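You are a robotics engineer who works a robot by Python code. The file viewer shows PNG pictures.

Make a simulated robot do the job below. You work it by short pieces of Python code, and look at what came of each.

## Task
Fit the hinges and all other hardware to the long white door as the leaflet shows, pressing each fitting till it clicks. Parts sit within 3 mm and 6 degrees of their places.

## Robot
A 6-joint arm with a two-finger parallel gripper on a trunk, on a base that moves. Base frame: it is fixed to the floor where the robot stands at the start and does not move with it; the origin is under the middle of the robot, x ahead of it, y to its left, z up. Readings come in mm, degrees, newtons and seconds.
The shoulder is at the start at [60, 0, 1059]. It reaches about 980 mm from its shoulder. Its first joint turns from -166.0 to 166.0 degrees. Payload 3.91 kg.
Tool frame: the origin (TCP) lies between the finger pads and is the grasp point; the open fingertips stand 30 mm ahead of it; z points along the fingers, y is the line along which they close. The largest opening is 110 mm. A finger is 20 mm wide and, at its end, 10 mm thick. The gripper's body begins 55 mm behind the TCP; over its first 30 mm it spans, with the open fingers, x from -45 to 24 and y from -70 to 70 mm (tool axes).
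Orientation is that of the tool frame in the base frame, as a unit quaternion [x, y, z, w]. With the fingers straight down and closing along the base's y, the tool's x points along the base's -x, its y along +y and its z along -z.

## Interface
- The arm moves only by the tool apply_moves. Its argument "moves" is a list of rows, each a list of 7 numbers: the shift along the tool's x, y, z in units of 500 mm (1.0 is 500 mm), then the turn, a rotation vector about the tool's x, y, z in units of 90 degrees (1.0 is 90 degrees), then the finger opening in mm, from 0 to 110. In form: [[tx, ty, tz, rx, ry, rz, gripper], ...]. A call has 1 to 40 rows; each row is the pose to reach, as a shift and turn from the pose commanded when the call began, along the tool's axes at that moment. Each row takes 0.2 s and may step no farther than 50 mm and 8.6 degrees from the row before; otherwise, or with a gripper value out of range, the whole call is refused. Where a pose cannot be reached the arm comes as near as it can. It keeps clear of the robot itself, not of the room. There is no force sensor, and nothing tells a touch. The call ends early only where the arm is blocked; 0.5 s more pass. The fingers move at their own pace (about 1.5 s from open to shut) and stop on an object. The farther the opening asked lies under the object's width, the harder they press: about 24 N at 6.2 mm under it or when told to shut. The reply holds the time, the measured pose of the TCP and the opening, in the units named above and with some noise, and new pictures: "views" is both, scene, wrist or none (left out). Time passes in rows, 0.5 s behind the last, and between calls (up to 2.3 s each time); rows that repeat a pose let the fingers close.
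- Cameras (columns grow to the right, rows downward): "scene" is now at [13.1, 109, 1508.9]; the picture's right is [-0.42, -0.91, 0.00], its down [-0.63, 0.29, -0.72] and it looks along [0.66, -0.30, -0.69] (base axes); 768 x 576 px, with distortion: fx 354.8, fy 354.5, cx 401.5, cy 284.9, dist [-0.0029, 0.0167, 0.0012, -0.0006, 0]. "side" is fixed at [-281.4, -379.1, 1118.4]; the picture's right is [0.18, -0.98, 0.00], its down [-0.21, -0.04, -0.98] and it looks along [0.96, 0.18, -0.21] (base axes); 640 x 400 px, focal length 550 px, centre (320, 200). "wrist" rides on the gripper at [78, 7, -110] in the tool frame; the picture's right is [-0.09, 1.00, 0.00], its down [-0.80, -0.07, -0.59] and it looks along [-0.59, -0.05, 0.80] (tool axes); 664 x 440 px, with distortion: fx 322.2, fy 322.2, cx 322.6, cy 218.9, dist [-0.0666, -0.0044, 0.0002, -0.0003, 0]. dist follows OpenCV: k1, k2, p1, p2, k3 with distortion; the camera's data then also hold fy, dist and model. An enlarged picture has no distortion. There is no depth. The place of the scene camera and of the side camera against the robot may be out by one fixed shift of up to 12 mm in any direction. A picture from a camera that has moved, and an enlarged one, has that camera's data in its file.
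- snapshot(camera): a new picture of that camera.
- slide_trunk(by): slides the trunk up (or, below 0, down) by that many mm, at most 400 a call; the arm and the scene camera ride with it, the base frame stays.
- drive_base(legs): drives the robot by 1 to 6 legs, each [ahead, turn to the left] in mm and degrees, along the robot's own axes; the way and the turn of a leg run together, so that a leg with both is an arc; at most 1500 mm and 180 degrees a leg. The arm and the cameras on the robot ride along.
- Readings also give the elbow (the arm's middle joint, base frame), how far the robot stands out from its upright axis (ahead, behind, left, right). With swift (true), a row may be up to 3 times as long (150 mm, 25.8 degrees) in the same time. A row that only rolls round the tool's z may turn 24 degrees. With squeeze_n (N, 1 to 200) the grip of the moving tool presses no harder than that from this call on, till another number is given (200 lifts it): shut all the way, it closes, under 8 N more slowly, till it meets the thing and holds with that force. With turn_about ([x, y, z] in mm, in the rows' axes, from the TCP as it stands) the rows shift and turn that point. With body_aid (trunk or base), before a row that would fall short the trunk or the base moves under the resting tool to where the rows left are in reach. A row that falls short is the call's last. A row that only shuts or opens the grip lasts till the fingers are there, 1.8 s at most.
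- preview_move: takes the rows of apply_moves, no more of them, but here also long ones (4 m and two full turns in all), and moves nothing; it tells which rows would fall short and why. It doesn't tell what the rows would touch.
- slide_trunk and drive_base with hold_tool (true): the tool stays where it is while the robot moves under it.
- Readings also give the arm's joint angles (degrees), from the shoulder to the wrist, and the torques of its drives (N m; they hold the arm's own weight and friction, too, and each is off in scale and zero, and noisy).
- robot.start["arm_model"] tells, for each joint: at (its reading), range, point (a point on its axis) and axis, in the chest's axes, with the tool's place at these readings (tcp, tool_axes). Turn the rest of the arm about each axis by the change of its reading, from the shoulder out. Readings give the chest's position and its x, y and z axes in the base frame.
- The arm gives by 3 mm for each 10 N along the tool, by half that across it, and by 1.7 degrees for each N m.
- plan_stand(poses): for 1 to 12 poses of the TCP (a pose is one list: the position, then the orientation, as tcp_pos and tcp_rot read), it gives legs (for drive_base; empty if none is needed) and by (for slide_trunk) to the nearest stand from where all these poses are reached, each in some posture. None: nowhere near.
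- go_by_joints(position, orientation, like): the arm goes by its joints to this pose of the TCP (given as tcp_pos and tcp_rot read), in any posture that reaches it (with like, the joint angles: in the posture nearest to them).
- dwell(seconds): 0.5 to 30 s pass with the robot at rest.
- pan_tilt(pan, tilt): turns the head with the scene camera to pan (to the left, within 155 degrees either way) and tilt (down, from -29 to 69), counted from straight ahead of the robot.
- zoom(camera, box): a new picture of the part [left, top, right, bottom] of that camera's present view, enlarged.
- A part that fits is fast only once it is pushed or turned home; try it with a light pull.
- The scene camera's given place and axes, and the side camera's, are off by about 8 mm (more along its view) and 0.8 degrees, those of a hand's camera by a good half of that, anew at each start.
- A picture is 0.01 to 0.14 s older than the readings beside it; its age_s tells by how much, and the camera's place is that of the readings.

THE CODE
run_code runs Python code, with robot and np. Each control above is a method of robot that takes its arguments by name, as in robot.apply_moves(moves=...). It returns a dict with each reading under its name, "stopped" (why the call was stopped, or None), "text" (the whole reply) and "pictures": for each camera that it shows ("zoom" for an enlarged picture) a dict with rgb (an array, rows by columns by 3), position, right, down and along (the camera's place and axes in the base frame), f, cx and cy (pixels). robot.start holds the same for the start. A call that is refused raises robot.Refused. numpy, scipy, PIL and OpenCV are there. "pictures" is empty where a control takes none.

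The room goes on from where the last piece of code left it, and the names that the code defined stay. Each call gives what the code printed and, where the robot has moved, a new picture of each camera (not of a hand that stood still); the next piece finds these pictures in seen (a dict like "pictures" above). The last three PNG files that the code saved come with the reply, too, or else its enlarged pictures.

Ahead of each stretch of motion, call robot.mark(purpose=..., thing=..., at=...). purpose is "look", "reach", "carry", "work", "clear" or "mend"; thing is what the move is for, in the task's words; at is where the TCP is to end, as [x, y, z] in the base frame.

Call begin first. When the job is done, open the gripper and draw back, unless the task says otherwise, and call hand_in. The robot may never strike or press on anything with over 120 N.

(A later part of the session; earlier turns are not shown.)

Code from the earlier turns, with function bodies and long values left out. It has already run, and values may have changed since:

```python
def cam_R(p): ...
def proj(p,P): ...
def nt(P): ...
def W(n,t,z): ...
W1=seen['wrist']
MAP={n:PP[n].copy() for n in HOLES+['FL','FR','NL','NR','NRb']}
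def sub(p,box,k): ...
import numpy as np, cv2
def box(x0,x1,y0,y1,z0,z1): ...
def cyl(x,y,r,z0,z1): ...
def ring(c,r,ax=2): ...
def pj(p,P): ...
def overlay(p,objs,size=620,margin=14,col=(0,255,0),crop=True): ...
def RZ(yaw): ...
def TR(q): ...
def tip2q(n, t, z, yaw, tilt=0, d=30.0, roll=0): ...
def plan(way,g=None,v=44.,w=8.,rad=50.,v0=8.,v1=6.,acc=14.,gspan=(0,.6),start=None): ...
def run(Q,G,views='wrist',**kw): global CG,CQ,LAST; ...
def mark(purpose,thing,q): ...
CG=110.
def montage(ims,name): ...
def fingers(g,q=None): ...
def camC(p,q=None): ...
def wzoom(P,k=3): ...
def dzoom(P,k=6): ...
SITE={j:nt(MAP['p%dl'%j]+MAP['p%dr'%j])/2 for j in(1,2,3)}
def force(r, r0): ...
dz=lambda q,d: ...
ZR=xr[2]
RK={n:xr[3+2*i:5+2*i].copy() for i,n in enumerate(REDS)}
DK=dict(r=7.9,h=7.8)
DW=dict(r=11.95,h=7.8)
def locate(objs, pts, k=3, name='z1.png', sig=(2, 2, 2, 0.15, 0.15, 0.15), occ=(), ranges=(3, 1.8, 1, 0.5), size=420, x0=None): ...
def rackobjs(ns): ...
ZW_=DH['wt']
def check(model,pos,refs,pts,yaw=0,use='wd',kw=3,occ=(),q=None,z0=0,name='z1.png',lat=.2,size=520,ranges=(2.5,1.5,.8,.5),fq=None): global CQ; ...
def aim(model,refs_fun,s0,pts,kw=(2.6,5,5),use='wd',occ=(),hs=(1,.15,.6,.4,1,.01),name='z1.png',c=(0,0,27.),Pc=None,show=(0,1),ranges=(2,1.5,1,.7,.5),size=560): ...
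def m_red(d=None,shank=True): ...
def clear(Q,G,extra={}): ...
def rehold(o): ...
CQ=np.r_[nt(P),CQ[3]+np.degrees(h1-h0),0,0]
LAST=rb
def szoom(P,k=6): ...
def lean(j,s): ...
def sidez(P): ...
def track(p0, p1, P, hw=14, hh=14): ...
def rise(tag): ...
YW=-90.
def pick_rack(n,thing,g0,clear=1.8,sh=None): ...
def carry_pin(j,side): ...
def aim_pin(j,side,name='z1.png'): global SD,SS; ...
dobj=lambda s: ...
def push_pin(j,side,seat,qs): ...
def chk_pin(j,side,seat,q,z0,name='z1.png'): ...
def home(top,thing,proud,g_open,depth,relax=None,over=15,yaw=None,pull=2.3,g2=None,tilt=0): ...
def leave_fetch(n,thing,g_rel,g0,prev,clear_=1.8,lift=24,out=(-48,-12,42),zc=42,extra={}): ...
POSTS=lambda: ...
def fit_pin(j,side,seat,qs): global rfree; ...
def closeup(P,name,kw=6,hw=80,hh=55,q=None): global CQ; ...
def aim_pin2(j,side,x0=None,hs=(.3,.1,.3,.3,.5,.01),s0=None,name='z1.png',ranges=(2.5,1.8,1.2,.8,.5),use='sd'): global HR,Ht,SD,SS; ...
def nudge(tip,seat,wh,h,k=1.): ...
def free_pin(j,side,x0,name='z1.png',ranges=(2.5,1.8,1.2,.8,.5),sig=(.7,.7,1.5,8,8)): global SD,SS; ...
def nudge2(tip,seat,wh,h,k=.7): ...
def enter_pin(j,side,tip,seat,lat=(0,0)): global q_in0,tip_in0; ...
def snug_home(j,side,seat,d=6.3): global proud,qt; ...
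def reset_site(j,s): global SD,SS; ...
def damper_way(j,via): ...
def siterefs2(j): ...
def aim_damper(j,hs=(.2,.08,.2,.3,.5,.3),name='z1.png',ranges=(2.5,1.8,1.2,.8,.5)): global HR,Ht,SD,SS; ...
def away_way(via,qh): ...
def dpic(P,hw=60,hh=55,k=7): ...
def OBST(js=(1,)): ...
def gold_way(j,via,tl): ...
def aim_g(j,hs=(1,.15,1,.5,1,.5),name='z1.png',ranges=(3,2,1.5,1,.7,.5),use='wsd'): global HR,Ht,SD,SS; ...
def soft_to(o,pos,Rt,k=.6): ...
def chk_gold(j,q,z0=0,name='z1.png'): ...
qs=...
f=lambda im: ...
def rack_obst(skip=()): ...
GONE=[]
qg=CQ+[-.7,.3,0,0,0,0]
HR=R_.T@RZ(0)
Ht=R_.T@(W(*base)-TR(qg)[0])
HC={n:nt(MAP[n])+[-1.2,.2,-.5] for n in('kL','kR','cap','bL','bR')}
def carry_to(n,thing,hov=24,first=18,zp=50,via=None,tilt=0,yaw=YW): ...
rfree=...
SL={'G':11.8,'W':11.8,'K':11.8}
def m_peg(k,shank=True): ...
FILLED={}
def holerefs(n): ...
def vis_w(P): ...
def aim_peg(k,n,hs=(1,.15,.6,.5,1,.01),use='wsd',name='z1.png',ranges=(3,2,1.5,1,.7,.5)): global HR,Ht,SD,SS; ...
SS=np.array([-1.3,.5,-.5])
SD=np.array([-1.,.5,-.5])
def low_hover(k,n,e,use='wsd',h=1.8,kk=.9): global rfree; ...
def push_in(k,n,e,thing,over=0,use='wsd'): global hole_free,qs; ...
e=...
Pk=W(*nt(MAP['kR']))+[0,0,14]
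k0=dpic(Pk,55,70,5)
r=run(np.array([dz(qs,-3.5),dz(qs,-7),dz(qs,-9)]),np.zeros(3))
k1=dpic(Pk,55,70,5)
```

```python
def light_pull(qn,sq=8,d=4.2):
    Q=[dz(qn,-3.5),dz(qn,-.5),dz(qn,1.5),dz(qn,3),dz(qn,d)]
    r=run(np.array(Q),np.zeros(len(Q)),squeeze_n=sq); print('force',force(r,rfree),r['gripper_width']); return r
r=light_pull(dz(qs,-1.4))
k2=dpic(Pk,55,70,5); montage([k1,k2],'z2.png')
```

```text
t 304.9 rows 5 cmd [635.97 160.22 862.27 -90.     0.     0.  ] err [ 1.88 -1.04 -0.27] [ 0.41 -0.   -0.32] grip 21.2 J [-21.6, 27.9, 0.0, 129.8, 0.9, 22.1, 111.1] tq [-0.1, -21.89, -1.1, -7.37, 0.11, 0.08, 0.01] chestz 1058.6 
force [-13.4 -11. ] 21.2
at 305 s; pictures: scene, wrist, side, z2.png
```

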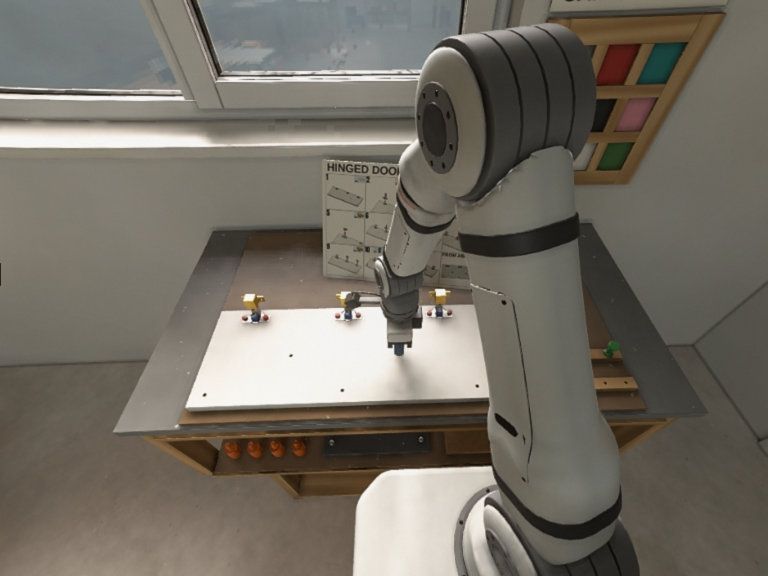

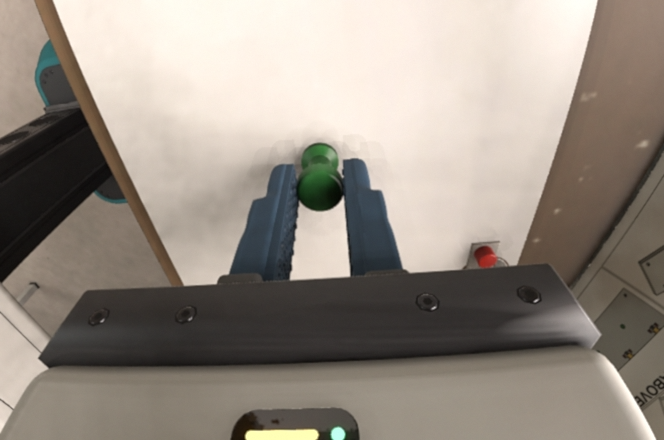

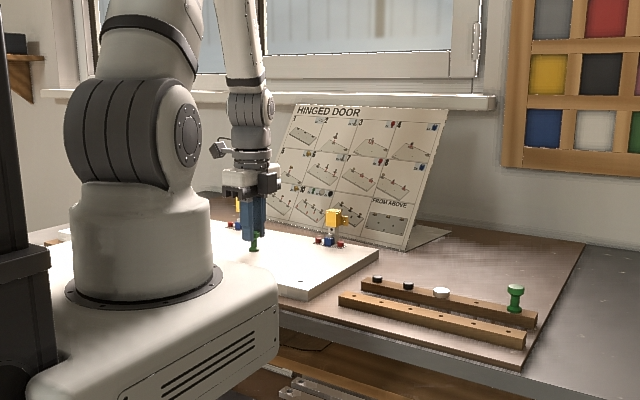

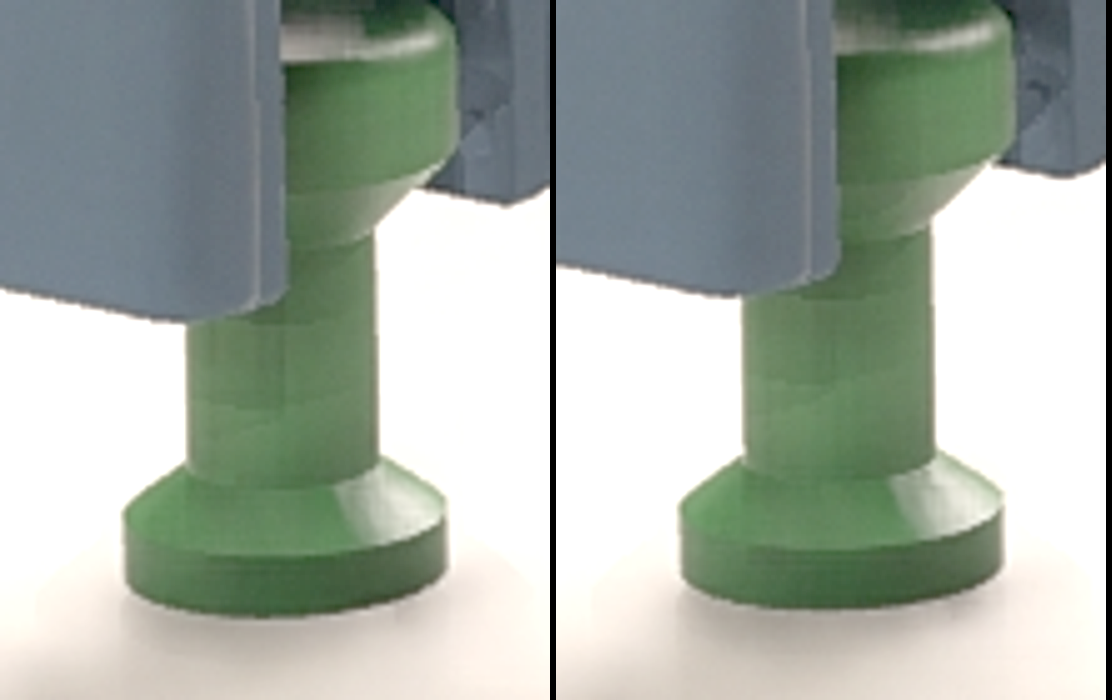

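```python
mark('clear','green knob',dz(CQ,24)); r=run(np.array([CQ]),np.array([32.]),views='none',squeeze_n=200); print(force(r,rfree))
k3=dpic(Pk,55,70,5); montage([k1,k2,k3],'z2.png')
```

```text
t 305.7 rows 1 cmd [635.97 160.22 862.27 -90.     0.     0.  ] err [ 0.78 -1.79  1.73] [ 0.44 -0.16 -0.32] grip 31.6 J [-21.5, 27.6, 0.0, 129.8, 0.9, 22.5, 111.0] tq [0.64, -17.59, -0.97, -5.42, 0.21, 0.04, 0.04] chestz 1058.7 
[-2.5  0.1]
at 306 s; pictures: scene, wrist, side, z2.png
```

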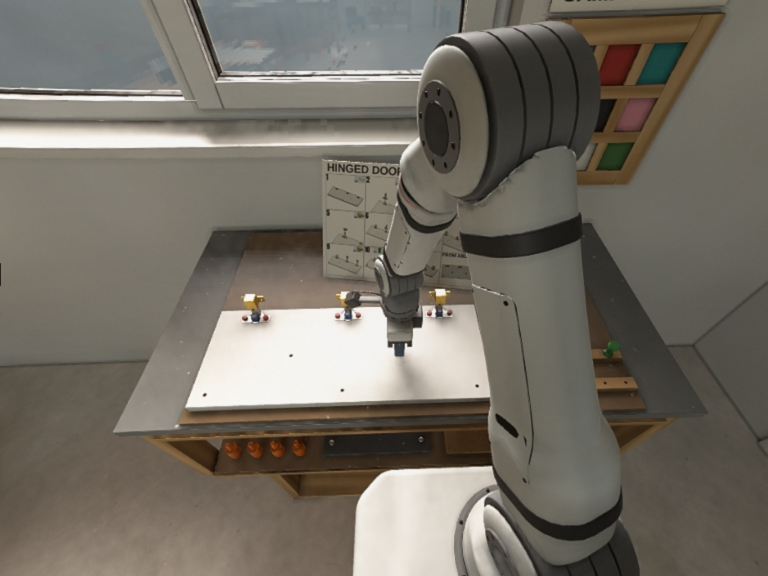

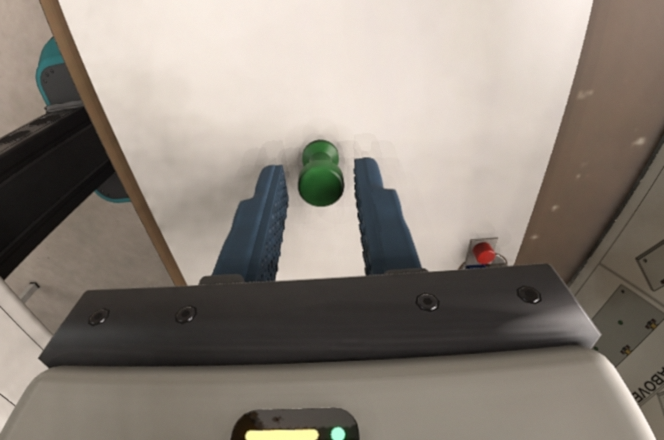

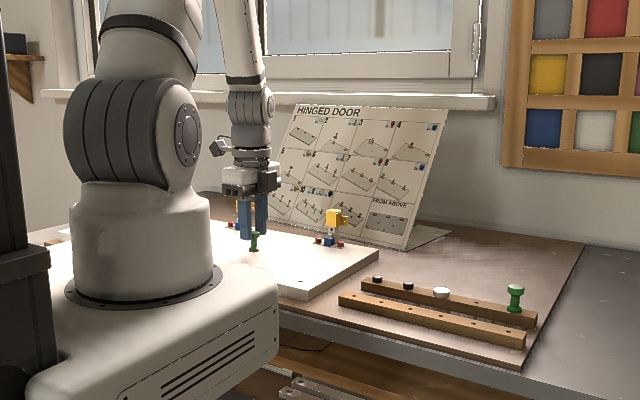

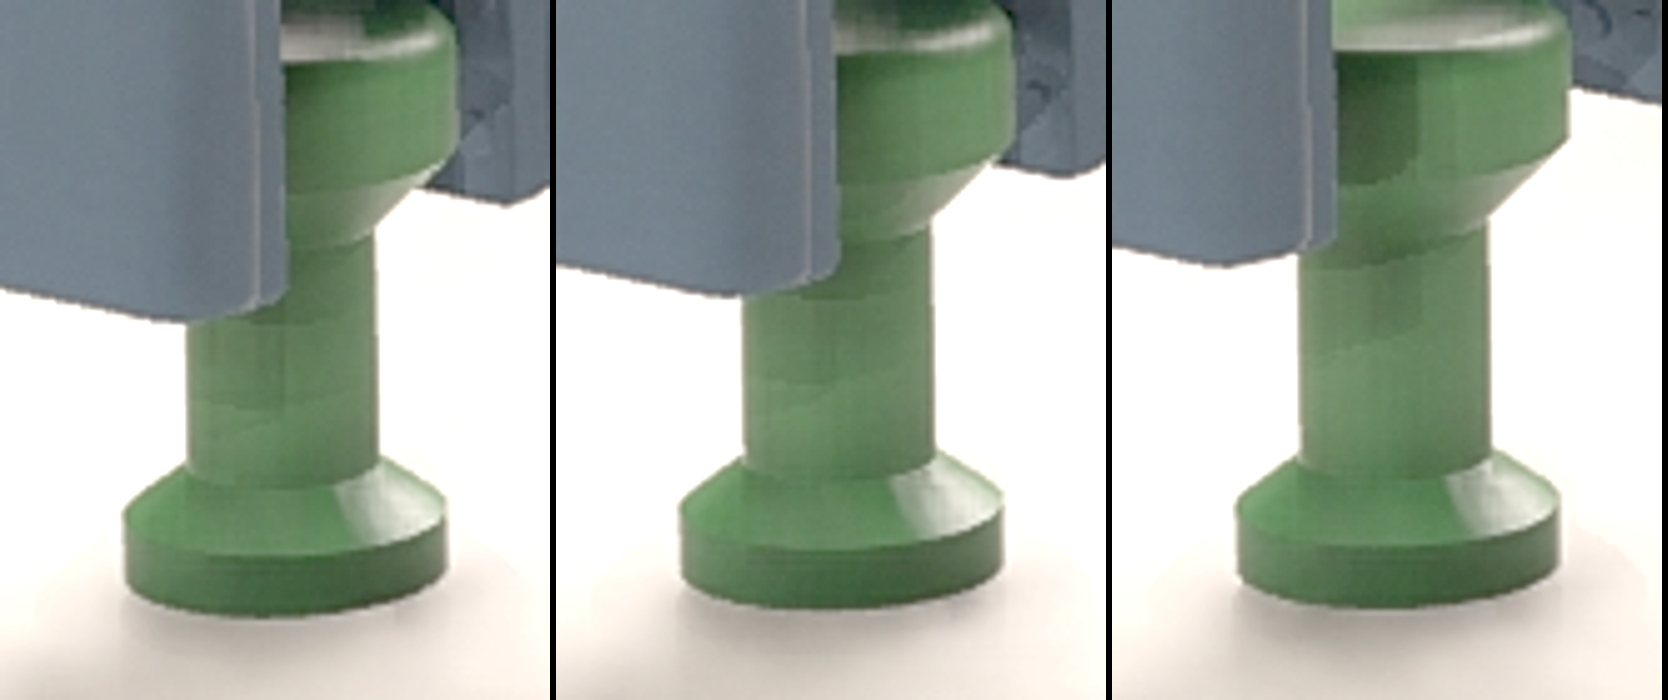

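```python
def top_press(top,thing,over=11,g_open=None,proud=1.,yaw=YW,tilt=0):
    qt=tip2q(*top,yaw,tilt); mark('work',thing,qt); up=dz(qt,proud+2.5); g=CG if g_open is None else g_open
    Q1,G1=plan([up],g,v=14,v0=7,v1=5); Q=list(Q1)+[up]; G=[g]*len(Q1)+[0]
    for d in list(np.arange(-1.5,-over+1.5,-4.))+[-over,-over]: Q.append(dz(qt,d));G.append(0)
    r=run(np.array(Q),np.array(G,float)); print('force',force(r,rfree)); return qt
qt=top_press(HC['kR']+[0,0,34.3],'green knob')
k4=dpic(Pk,55,70,5); montage([k1,k3,k4],'z2.png')
```

```text
t 308.1 rows 7 cmd [635.97 160.25 859.59 -90.     0.     0.  ] err [ 0.46 -1.53 12.91] [ 0.25 -0.03 -0.16] grip 0.0 J [-21.5, 26.7, 0.0, 129.5, 0.7, 23.7, 111.2] tq [0.01, -6.82, -1.1, -2.15, 0.14, -0.85, 0.01] chestz 1059.5 
force [24.6 17.9]
at 308 s; pictures: scene, wrist, side, z2.png
```

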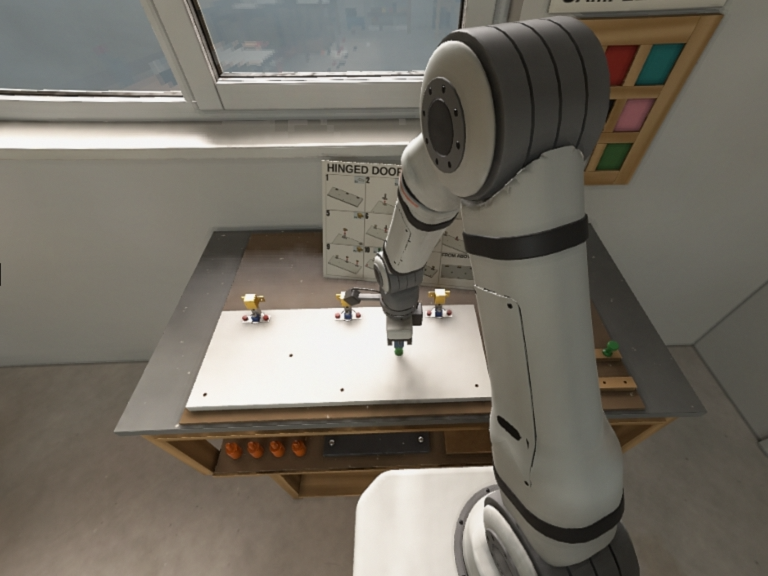

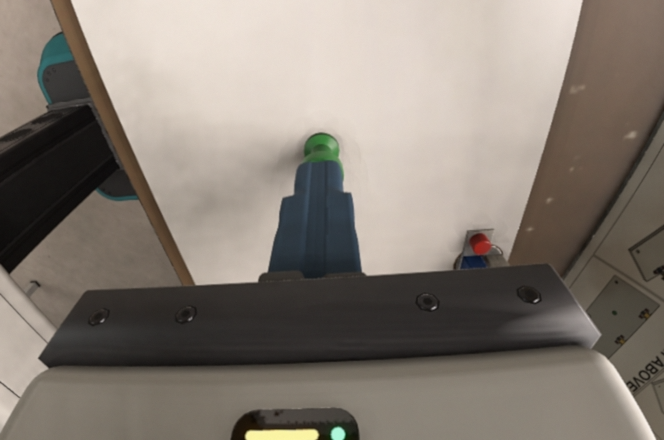

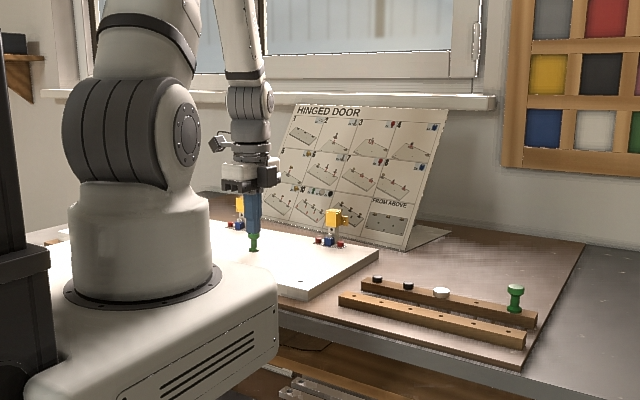

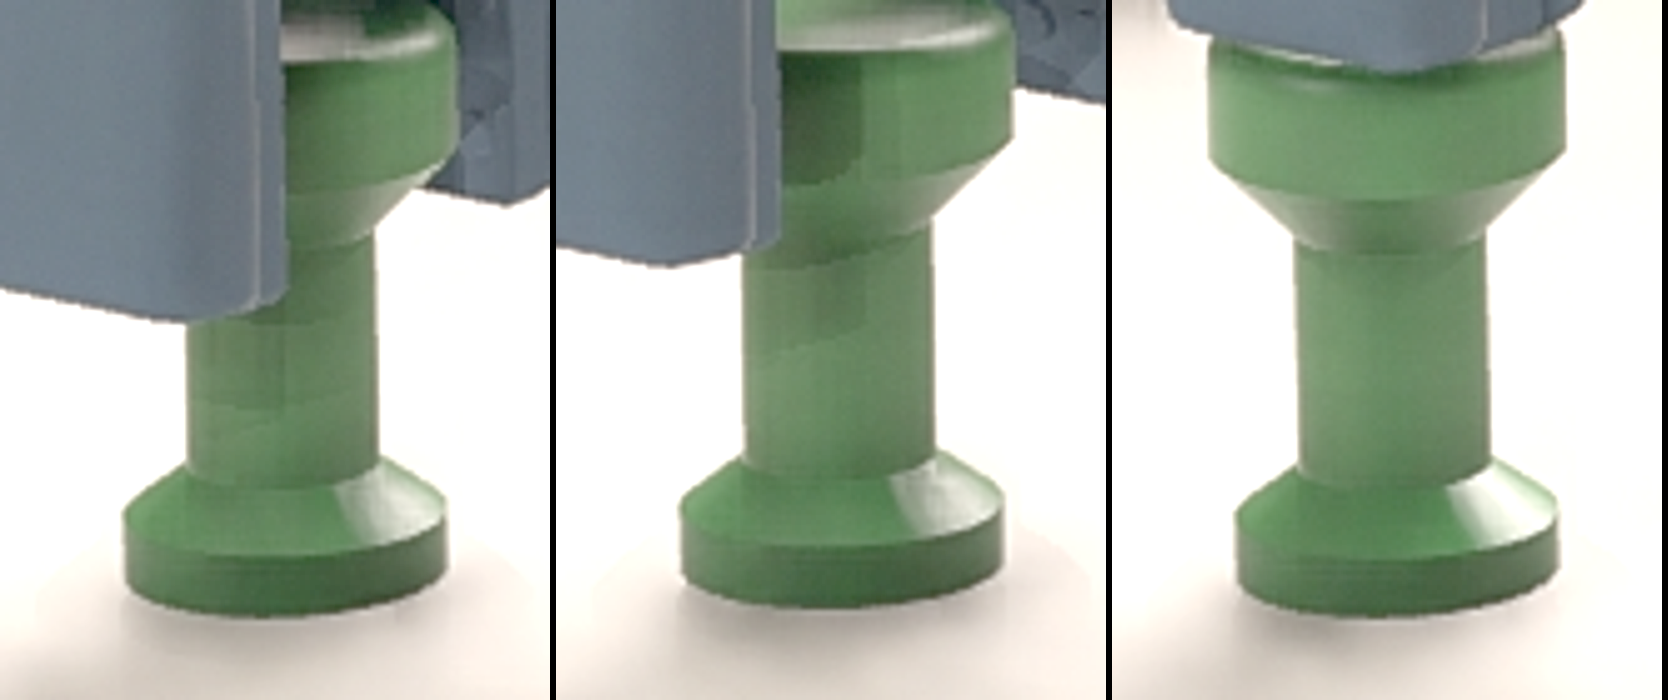

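```python
FILLED['kR']='G'
def door_obst():
    d=OBST((1,2,3))
    for n,k in FILLED.items():
        p=nt(MAP[n]); rr,hh=(11,34.5) if k=='G' else (12,8); d[n]=([p[0]-rr,p[1]-rr,800],[p[0]+rr,p[1]+rr,807+hh])
    return d
def fetch(n,thing,prev,h,g,z_up,sh=np.array([-1.5,1.7,.2]),via=None,yaw=YW,tilt=0,zpass=None):
    global qg
    base=np.r_[RK[n],ZR]+sh; qg=tip2q(*(base+[0,0,h]),yaw,tilt)
    a=CQ.copy(); a[2]=z_up; b=dz(qg,38)
    way=[a]+(via or [])+[b,qg]
    Q,G=plan(way,g,rad=[14]+[60]*len(via or [])+[20],v1=2.5,acc=12); ob=door_obst(); ob.update(rack_obst((n,))); clear(Q,G,ob)
    mark('reach',thing,qg); return run(Q,G)
r=fetch('G2','green knob','green knob',23,34,900)
k5=dpic(Pk,55,70,5); montage([k4,k3,k5],'z2.png')
sh=locate(rackobjs(['G2']),[W(*RK['G2'],ZR+20)],k=3,x0=[-1.5,1.7,.2])
ims=[dpic(W(*(SITE[j]+[0,0,14])),110,55,4) for j in (2,3)]; montage(ims,'z3.png')
```

```text
15 rows {'leaf': (173, 'finger', 6), 'sill': (346, 'hand', 1), 'wall': (381, 'hand', 0), 'door': (19, 'finger', 14), 'p1': (268, 'cam', 0), 'p2': (110, 'hand', 0), 'p3': (85, 'finger', 3), 'g1': (253, 'cam', 0), 'g2': (96, 'hand', 0), 'g3': (82, 'finger', 3), 'kR': (7, 'finger', 0), 'Wh': (54, 'finger', 9), 'K1': (55, 'finger', 7), 'K2': (55, 'finger', 8)} 
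Jmin [-21.78  19.94   0.   115.62  -0.    24.18  48.01] Jmax [ 42.09  34.86   0.   134.87   0.01  32.93 111.86] max step [6.9  3.5  0.   4.39 0.   3.49 6.89]
t 311.6 rows 15 cmd [ 620.21 -305.31  856.89  -90.      0.      0.  ] err [ 1.55 -0.9   0.51] [ 0.22  0.12 -0.16] grip 34.1 J [42.2, 34.8, 0.0, 115.4, 0.2, 30.0, 48.0] tq [0.48, -21.1, -0.73, -4.87, -0.08, 0.08, 0.03] chestz 1058.5 
  fit n 145 median err mm 0.1
shift [-1.94  1.49 -1.  ] rot [-0.07 -0.01 -0.  ] sd [0.06 0.24 0.48]
at 312 s; pictures: scene, wrist, side, z2.png, z1.png, z3.png
```

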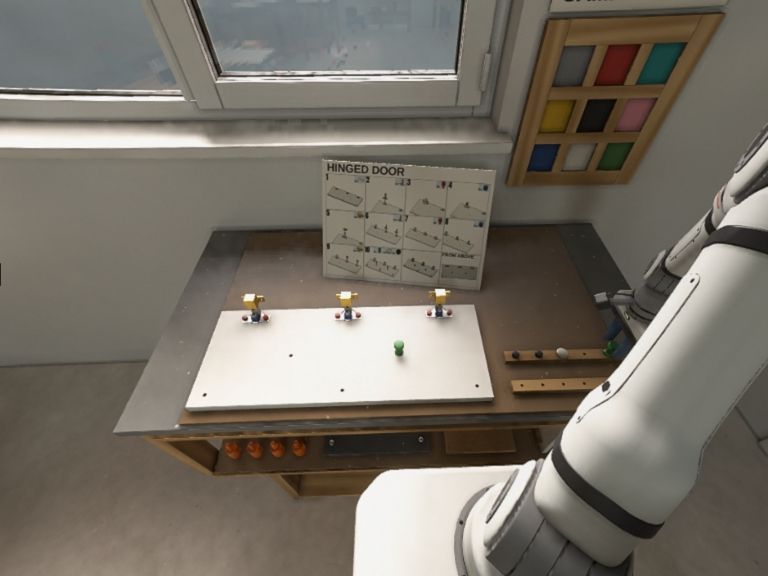

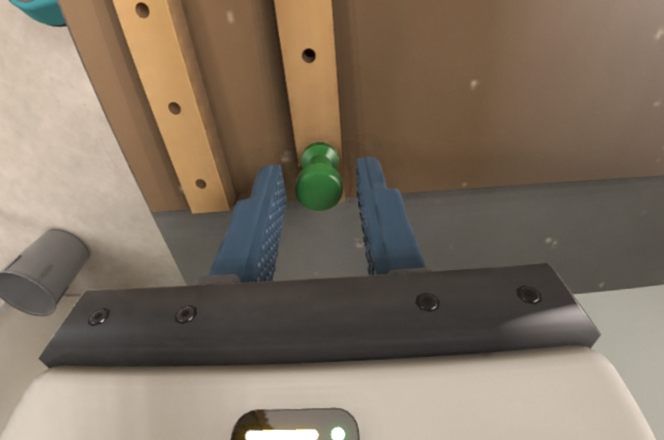

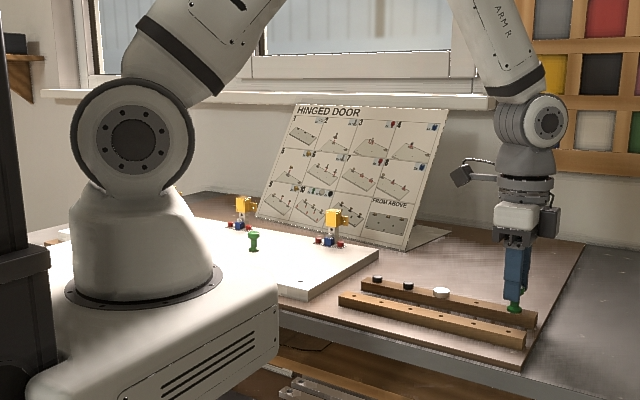

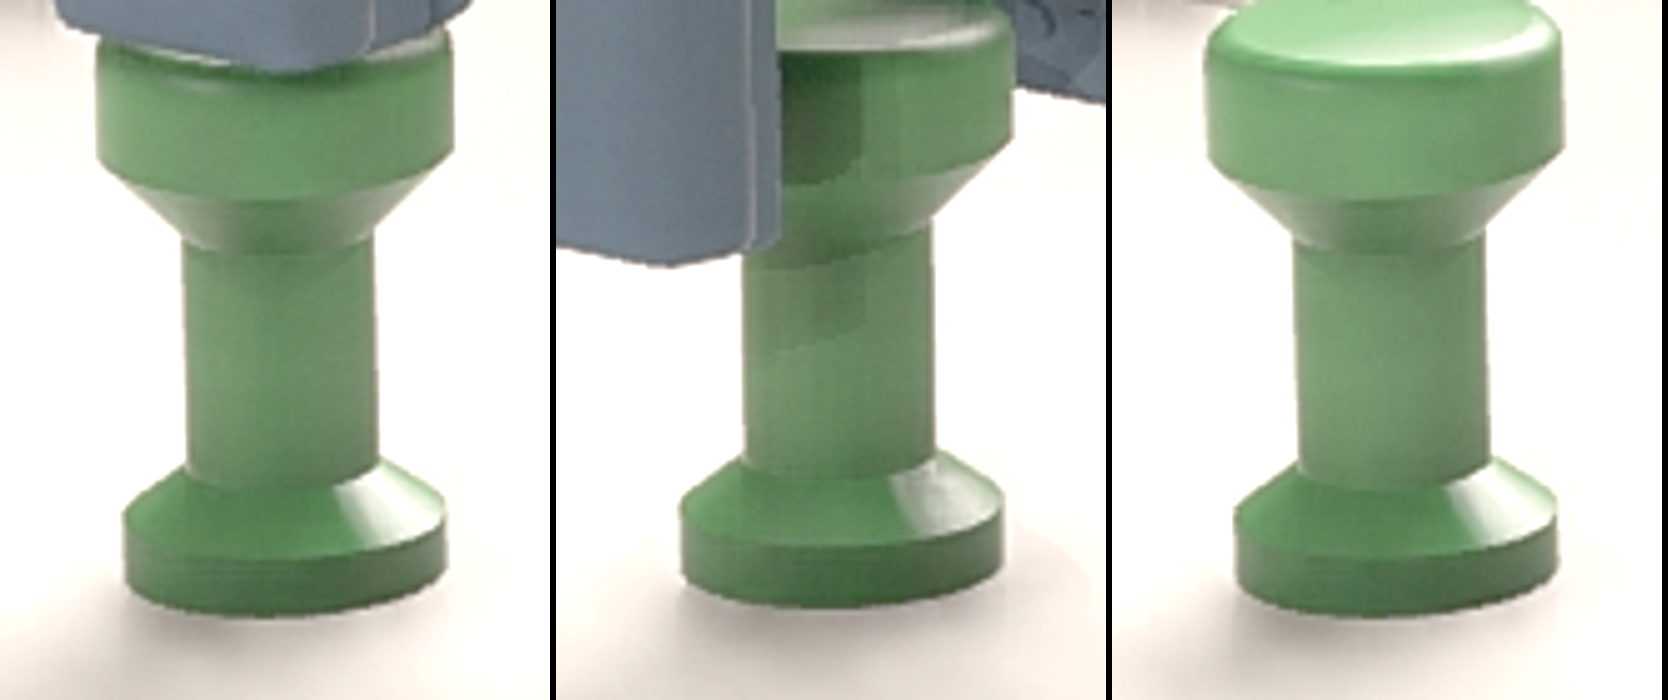

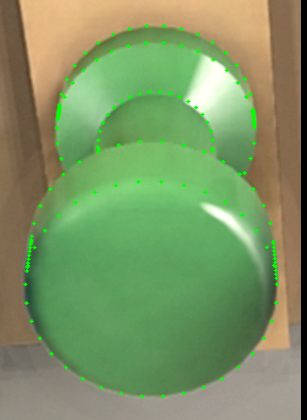

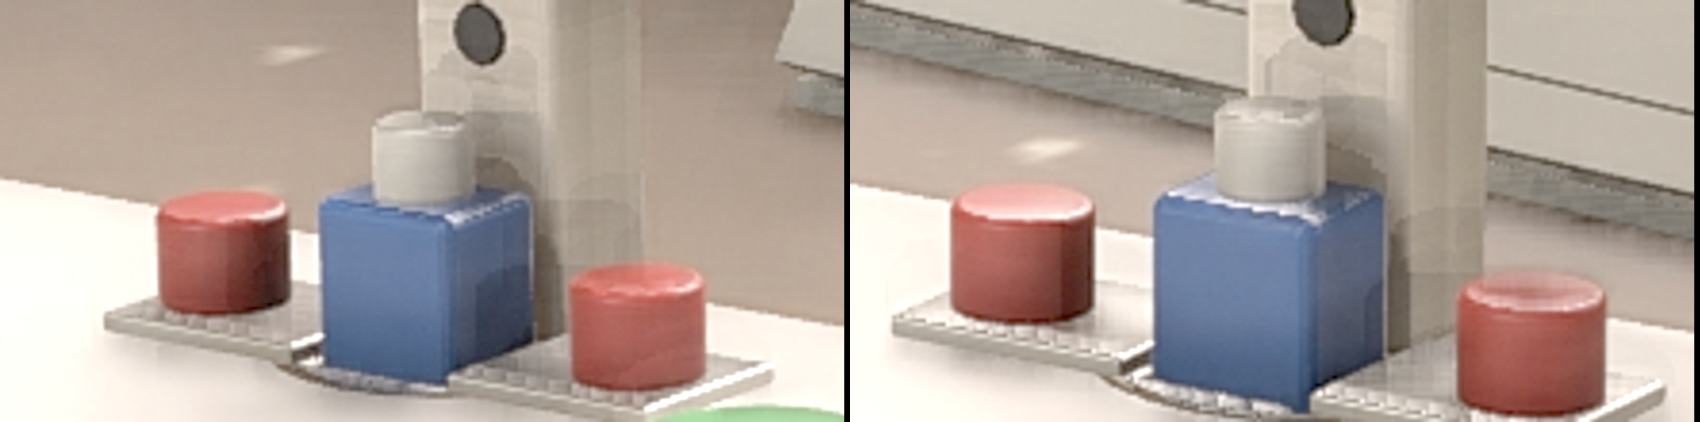

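```python
def grip_rack(n,sh):
    global HR,Ht
    r=run(np.array([CQ]),np.zeros(1),views='none'); print(r['gripper_width'])
    base=np.r_[RK[n],ZR]+sh; P_,R_=TR(CQ); HR=R_.T@RZ(0); Ht=R_.T@(W(*base)-P_); Ht[1]=0; print(Ht); GONE.append(n); return r
r=grip_rack('G2',sh+[0,.2,.5])
HC['kL']=nt(MAP['kL'])+[-1,.3,-.8]
Q,G=carry_to('kL','green knob',hov=22,zp=52,via=[np.array([630,60,930,-90,0,0]),np.array([634,250,930,-90,0,0])]); ob=door_obst(); ob.update(rack_obst()); J=clear(Q,G,ob)
print(np.round([nt(TR(q)[0]+TR(q)[1]@Ht)-[0,0,11.8] for q in Q]).tolist())
if 19<r['gripper_width']<23:
    r=run(Q,G); rfree=r
    SS=np.array([-1.3,.5,-.7])
    o,e=aim_peg('G','kL',use='ws',hs=(.5,.1,.4,.3,.7,.01))
```

```text
t 312.4 rows 1 cmd [ 620.21 -305.31  856.89  -90.      0.      0.  ] err [ 1.34 -1.2   0.51] [ 0.22  0.12 -0.16] grip 20.2 J [42.2, 34.9, 0.0, 115.4, 0.1, 30.0, 47.9] tq [-0.16, -20.87, -0.57, -5.77, 0.04, 0.13, 0.08] chestz 1058.5 
20.2
[-0.01  0.   53.7 ]
22 rows {'leaf': (194, 'hand', 8), 'sill': (345, 'hand', 19), 'wall': (381, 'hand', 20), 'door': (28, 'finger', 0), 'p1': (100, 'hand', 21), 'p2': (104, 'finger', 16), 'p3': (109, 'finger', 11), 'g1': (89, 'hand', 21), 'g2': (100, 'finger', 17), 'g3': (106, 'finger', 11), 'kR': (58, 'finger', 13), 'Wh': (73, 'finger', 5), 'K1': (78, 'finger', 7), 'K2': (75, 'finger', 6)} 
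Jmin [-46.4   15.56   0.   103.58  -0.    29.64  48.01] Jmax [ 42.09  37.67   0.   134.44   0.01  41.6  136.49] max step [6.75 3.37 0.   5.28 0.   2.29 6.74]
[[620.0, -305.0, 800.0], [620.0, -305.0, 809.0], [620.0, -305.0, 828.0], [621.0, -282.0, 845.0], [622.0, -241.0, 847.0], [623.0, -198.0, 850.0], [624.0, -155.0, 852.0], [625.0, -113.0, 855.0], [627.0, -70.0, 857.0], [628.0, -28.0, 859.0], [629.0, 15.0, 862.0], [630.0, 58.0, 864.0], [631.0, 100.0, 864.0], [632.0, 143.0, 864.0], [633.0, 186.0, 864.0], [633.0, 228.0, 864.0], [634.0, 271.0, 862.0], [635.0, 313.0, 858.0], [635.0, 356.0, 853.0], [635.0, 392.0, 847.0], [636.0, 400.0, 827.0], [636.0, 400.0, 816.0]]
t 317.2 rows 22 cmd [635.54 400.21 881.66 -90.     0.     0.  ] err [ 0.54 -2.04  2.54] [ 0.22  0.12 -0.16] grip 20.2 J [-46.3, 37.3, 0.0, 103.9, 0.4, 38.7, 136.3] tq [0.57, -22.83, -0.47, -6.38, 0.09, 0.13, 0.07] chestz 1058.6 
  fit n 358 median err mm 0.1
in hand [ 0.35 -0.01 -0.04 -0.31 -0.32 -0.  ] sd [0.18 0.06 0.28 0.15 0.24 0.01] 
site [634.84 399.97 805.59] change [-0.7  -0.23 -0.36] sd [0.81 0.48 1.24] rot [0.   0.01 0.01] cams [-2.46  0.47 -1.3  -1.    0.96 -1.03]
TIP rel hole [ 0.92  0.34 10.61] lean (n,t) [-0.31  0.32] Ht [ 0.17  0.16 53.66] 1
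at 317 s; pictures: scene, wrist, side, z1.png
```

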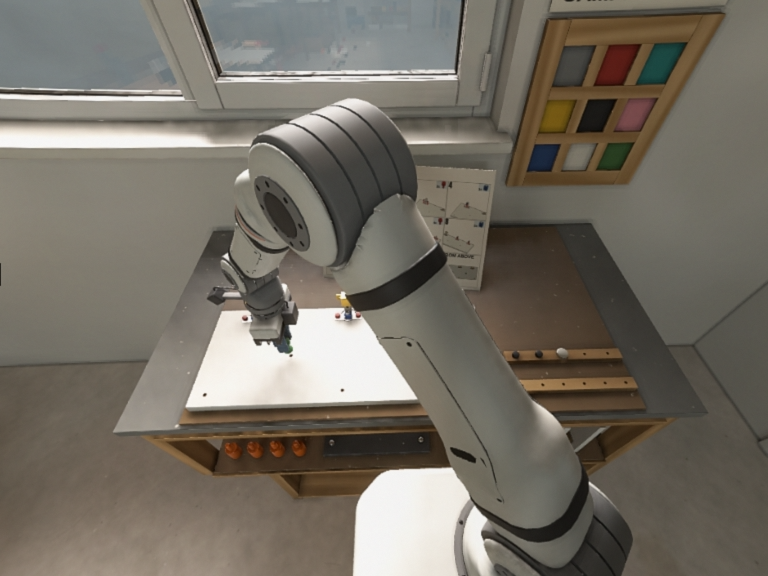

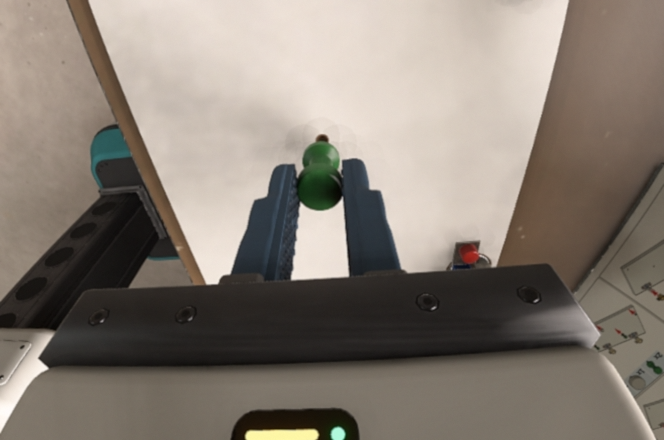

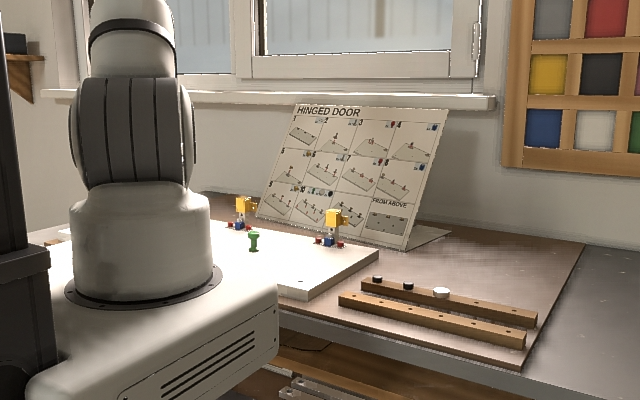

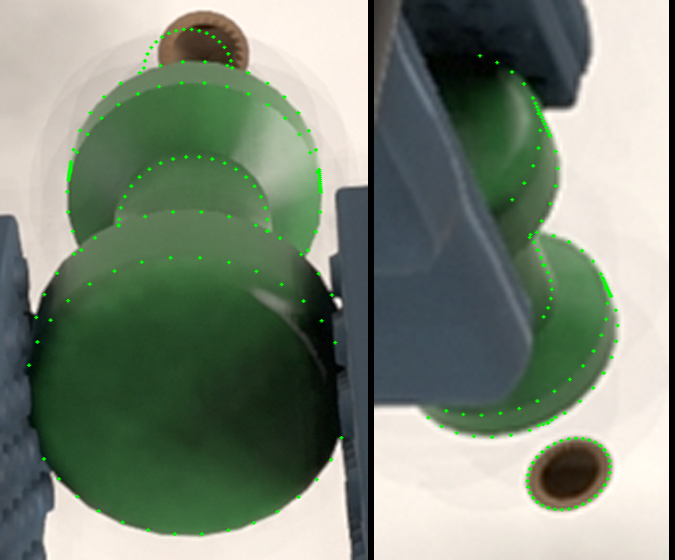

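```python
def holerefs(n):
    o=nt(MAP[n])
    def f(s):
        L=[([ring([0,0,0],3.9)],RZ(0),W(*s))]
        for m in HC:
            if m!=n:
                d=nt(MAP[m])-o
                L.append((m_peg(FILLED[m],False),RZ(0),W(*(s+d))) if m in FILLED else ([ring([0,0,0],3.9)],RZ(0),W(*(s+d))))
        for j in (1,2,3):
            for sd_ in (-1,1): L.append((m_red(shank=False),RZ(0),W(*(s+SITE[j]-o+[0,24.5*sd_,ZW_]))))
        return L
    return f
def vis_w(P):
    b=camC(W1); c=cam_R(b)@(P-b['position']); u,v=proj(b,P)[0]
    return c[2]>50 and np.hypot(*c[:2])/c[2]<1.3 and 12<u<652 and 12<v<262
d=np.array([1.3,1.0,-1.0]); HC['kL']=HC['kL']+d; SS=SS+d
o,e=aim_peg('G','kL',use='ws',hs=(.3,.1,.3,.2,.4,.01),ranges=(1.5,1,.7,.5))
```

```text
fit n 494 median err mm 0.1
in hand [ 0.17 -0.01 -0.29 -0.09 -0.07 -0.  ] sd [0.12 0.06 0.19 0.13 0.21 0.01] 
site [636.31 400.85 804.  ] change [ 0.17 -0.12 -0.6 ] sd [0.08 0.13 0.28] rot [-0.04 -0.11  0.02] cams [-1.01  1.36 -2.81 -1.    0.96 -1.03]
TIP rel hole [-0.49 -0.41 12.5 ] lean (n,t) [-0.4   0.38] Ht [ 0.31  0.2  53.36] 2
at 317 s; pictures: z1.png
```

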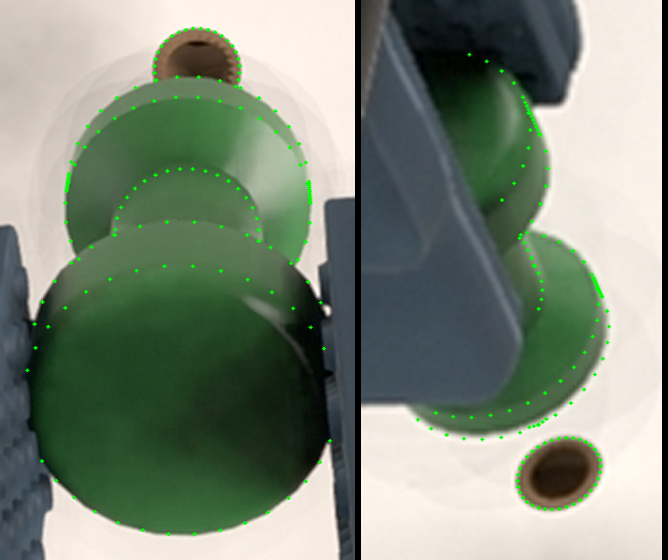

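```python
o,e=low_hover('G','kL',e,use='ws')
```

```text
t 317.9 rows 2 cmd [635.98 400.58 870.96 -90.     0.     0.  ] err [ 1.02 -0.65  1.64] [ 0.22  0.12 -0.16] grip 20.2 J [-46.3, 38.5, 0.0, 103.9, 0.4, 37.5, 136.3] tq [-0.24, -22.88, -1.1, -6.78, 0.18, 0.17, 0.03] chestz 1058.5 
  fit n 401 median err mm 0.09
in hand [ 0.01 -0.01  0.02 -0.02 -0.05  0.  ] sd [0.08 0.04 0.13 0.1  0.15 0.01] 
site [636.6  400.35 804.18] change [ 0.28 -0.5   0.18] sd [0.75 0.42 1.22] rot [ 0.   -0.02  0.  ] cams [-0.66  0.79 -2.76 -1.    0.96 -1.03]
TIP rel hole [-0.32  0.43  1.6 ] lean (n,t) [-0.42  0.43] Ht [ 0.29  0.21 53.38] 1
at 318 s; pictures: scene, wrist, side, z2.png
```

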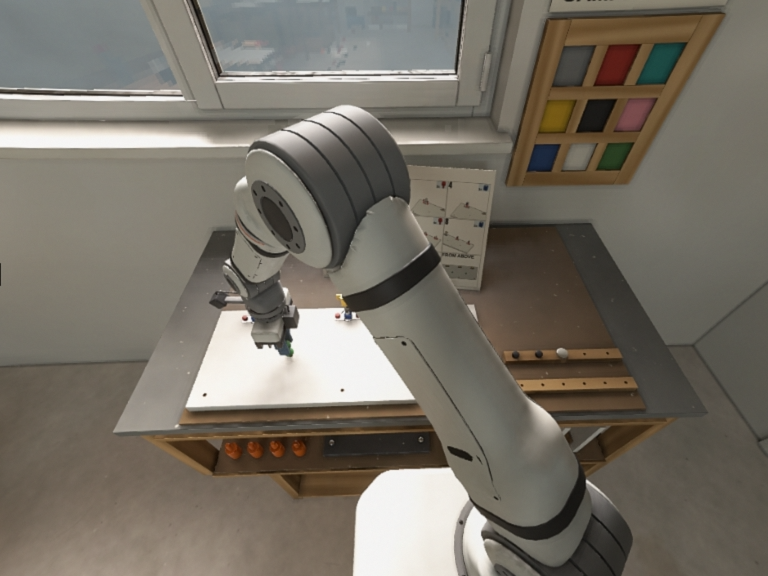

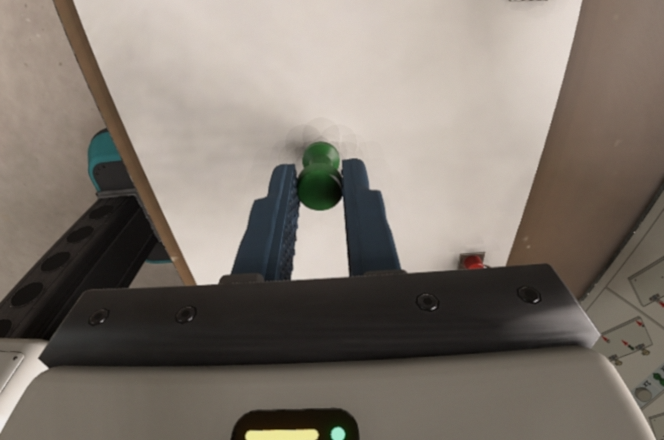

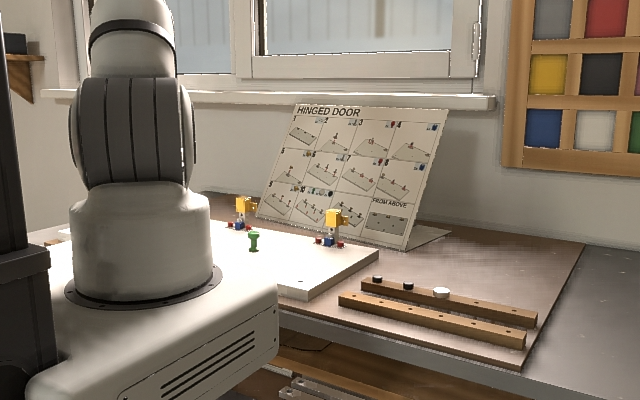

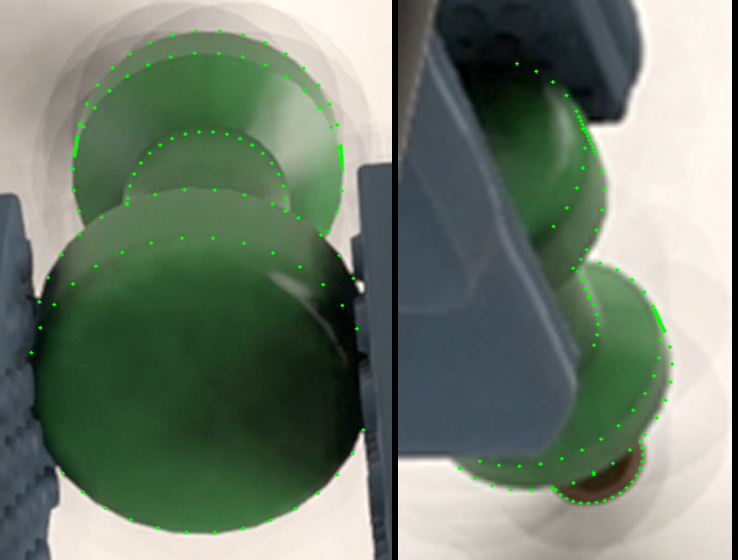

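```python
hole_free=HC['kL'].copy()
qs=CQ+[.15,-.2,-e[2]-SL['G'],0,0,0]; mark('work','green knob',qs)
r=run(np.array([dz(qs,11.3),dz(qs,8.3),dz(qs,4.5)]),np.zeros(3)); f=force(r,rfree); print('force',f)
if f.mean()<8:
    r=run(np.array([dz(qs,d) for d in (.5,-3.5,-7.5,-10.5,-10.5)]),np.zeros(5)); print('force',force(r,rfree),r['gripper_width'])
def chk_peg(k,n,q,z0=0,use='ws',name='z1.png',ranges=(2.5,1.5,1,.7,.5)):
    s=HC[n]; pts=[W(*s)+[0,0,12 if k=='G' else 4]]
    global CQ
    CQ0=CQ.copy(); CQ=q
    for X in [MAP[m] for m in HC if m!=n]+[W(*(SITE[j]+[0,24.5*sd_,6])) for j in (1,2,3) for sd_ in (-1,1)]:
        if vis_w(X) and len(pts)<4: pts.append(X)
    CQ=CQ0
    return check(m_peg(k,False),s,holerefs(n)(s)[1:],pts,use=use,kw=3.5,q=q,z0=z0,name=name,lat=.15,ranges=ranges,size=700)
x=chk_peg('G','kL',dz(qs,-1.5),use='s')
def spic(P,hw=50,hh=50,k=7):
    p=szoom(P); uv=pj(p,P[None])[0][0].astype(int); s_=sub(p,(uv[0]-hw,uv[1]-hh,uv[0]+hw,uv[1]+hh),k)
    return (np.clip(s_['rgb']/230.,0,1)**.7*255).astype(np.uint8)
PkL=MAP['kL']+[0,0,10]; s1=spic(PkL); montage([s1],'z2.png')
```

```text
t 318.8 rows 3 cmd [636.13 400.38 862.05 -90.     0.     0.  ] err [ 0.19 -2.01  5.35] [ 0.22  0.12 -0.16] grip 20.2 J [-46.3, 39.3, 0.0, 103.8, 0.4, 36.9, 136.3] tq [-0.32, -20.38, -1.21, -5.34, 0.04, 0.03, 0.02] chestz 1058.6 
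force [4.7 5.7]
t 320.0 rows 5 cmd [636.13 400.38 847.05 -90.     0.     0.  ] err [ 1.18 -0.43 10.15] [ 0.44 -0.16 -0.07] grip 20.3 J [-46.3, 40.3, 0.0, 103.8, 0.4, 35.6, 136.2] tq [-0.14, -14.02, -1.29, -2.66, 0.06, -0.29, 0.01] chestz 1058.0 
force [16.5 16.6] 20.3
  fit n 264 median err mm 0.1
part off [-0.03  0.06  0.06] sd z 0.44 rot [-0.26 -0.24  0.  ] hand shift [-0. -0. -0.] [0. 0. 0.]
at 320 s; pictures: scene, wrist, side, z1.png, z2.png
```

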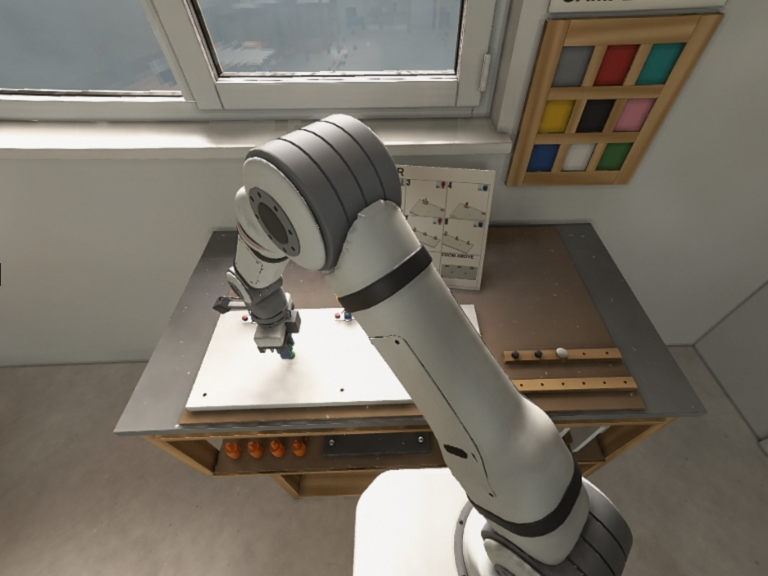

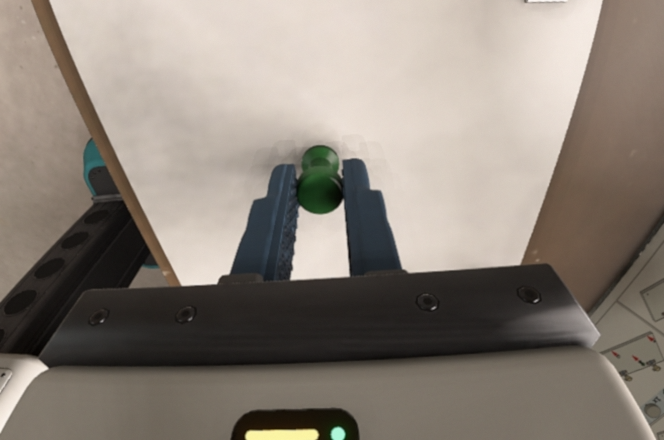

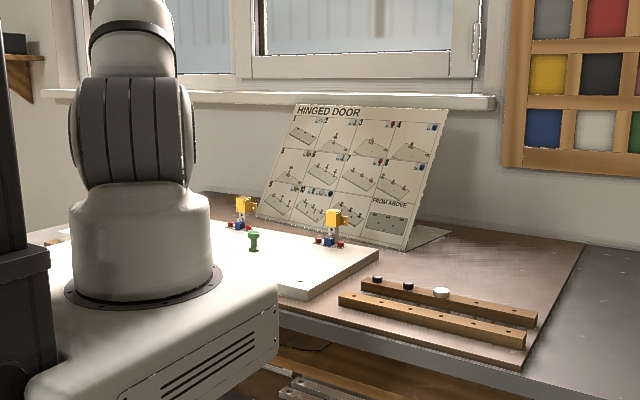

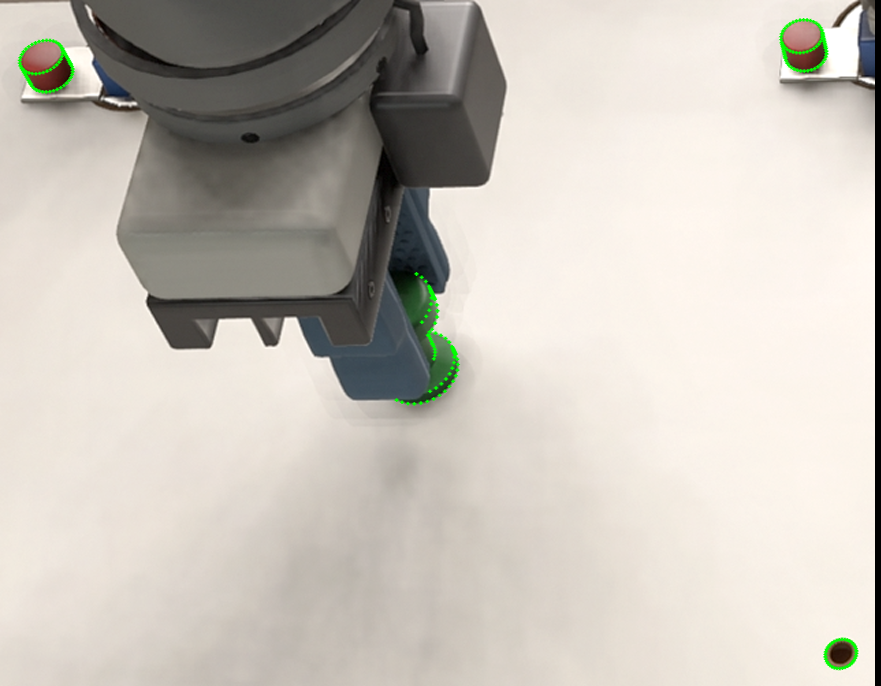

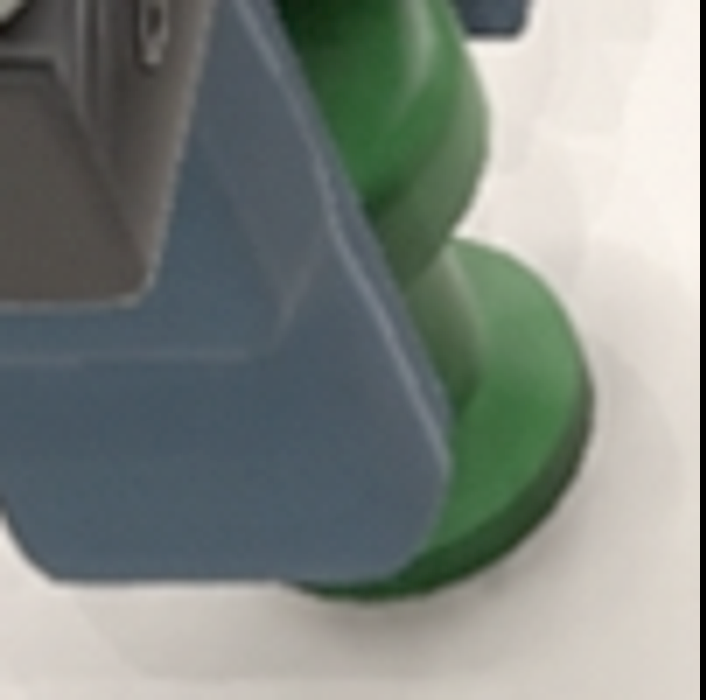

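```python
r=light_pull(dz(qs,-2.2),sq=5,d=3.6)
x=chk_peg('G','kL',dz(qs,-.5),use='s')
s2=spic(PkL); montage([s1,s2],'z2.png')
```

```text
t 321.2 rows 5 cmd [636.13 400.38 858.95 -90.     0.     0.  ] err [ 0.93 -1.71  0.55] [ 0.    0.   -0.16] grip 21.4 J [-46.4, 39.9, 0.0, 103.9, -0.1, 36.1, 136.7] tq [0.25, -26.03, -0.94, -7.56, 0.0, 0.15, 0.01] chestz 1058.5 
force [-5.9 -3.1] 21.4
  fit n 266 median err mm 0.09
part off [-0.01  0.01 -0.08] sd z 0.45 rot [ 0.27 -0.23  0.  ] hand shift [ 0.  0. -0.] [0. 0. 0.]
at 321 s; pictures: scene, wrist, side, z1.png, z2.png
```

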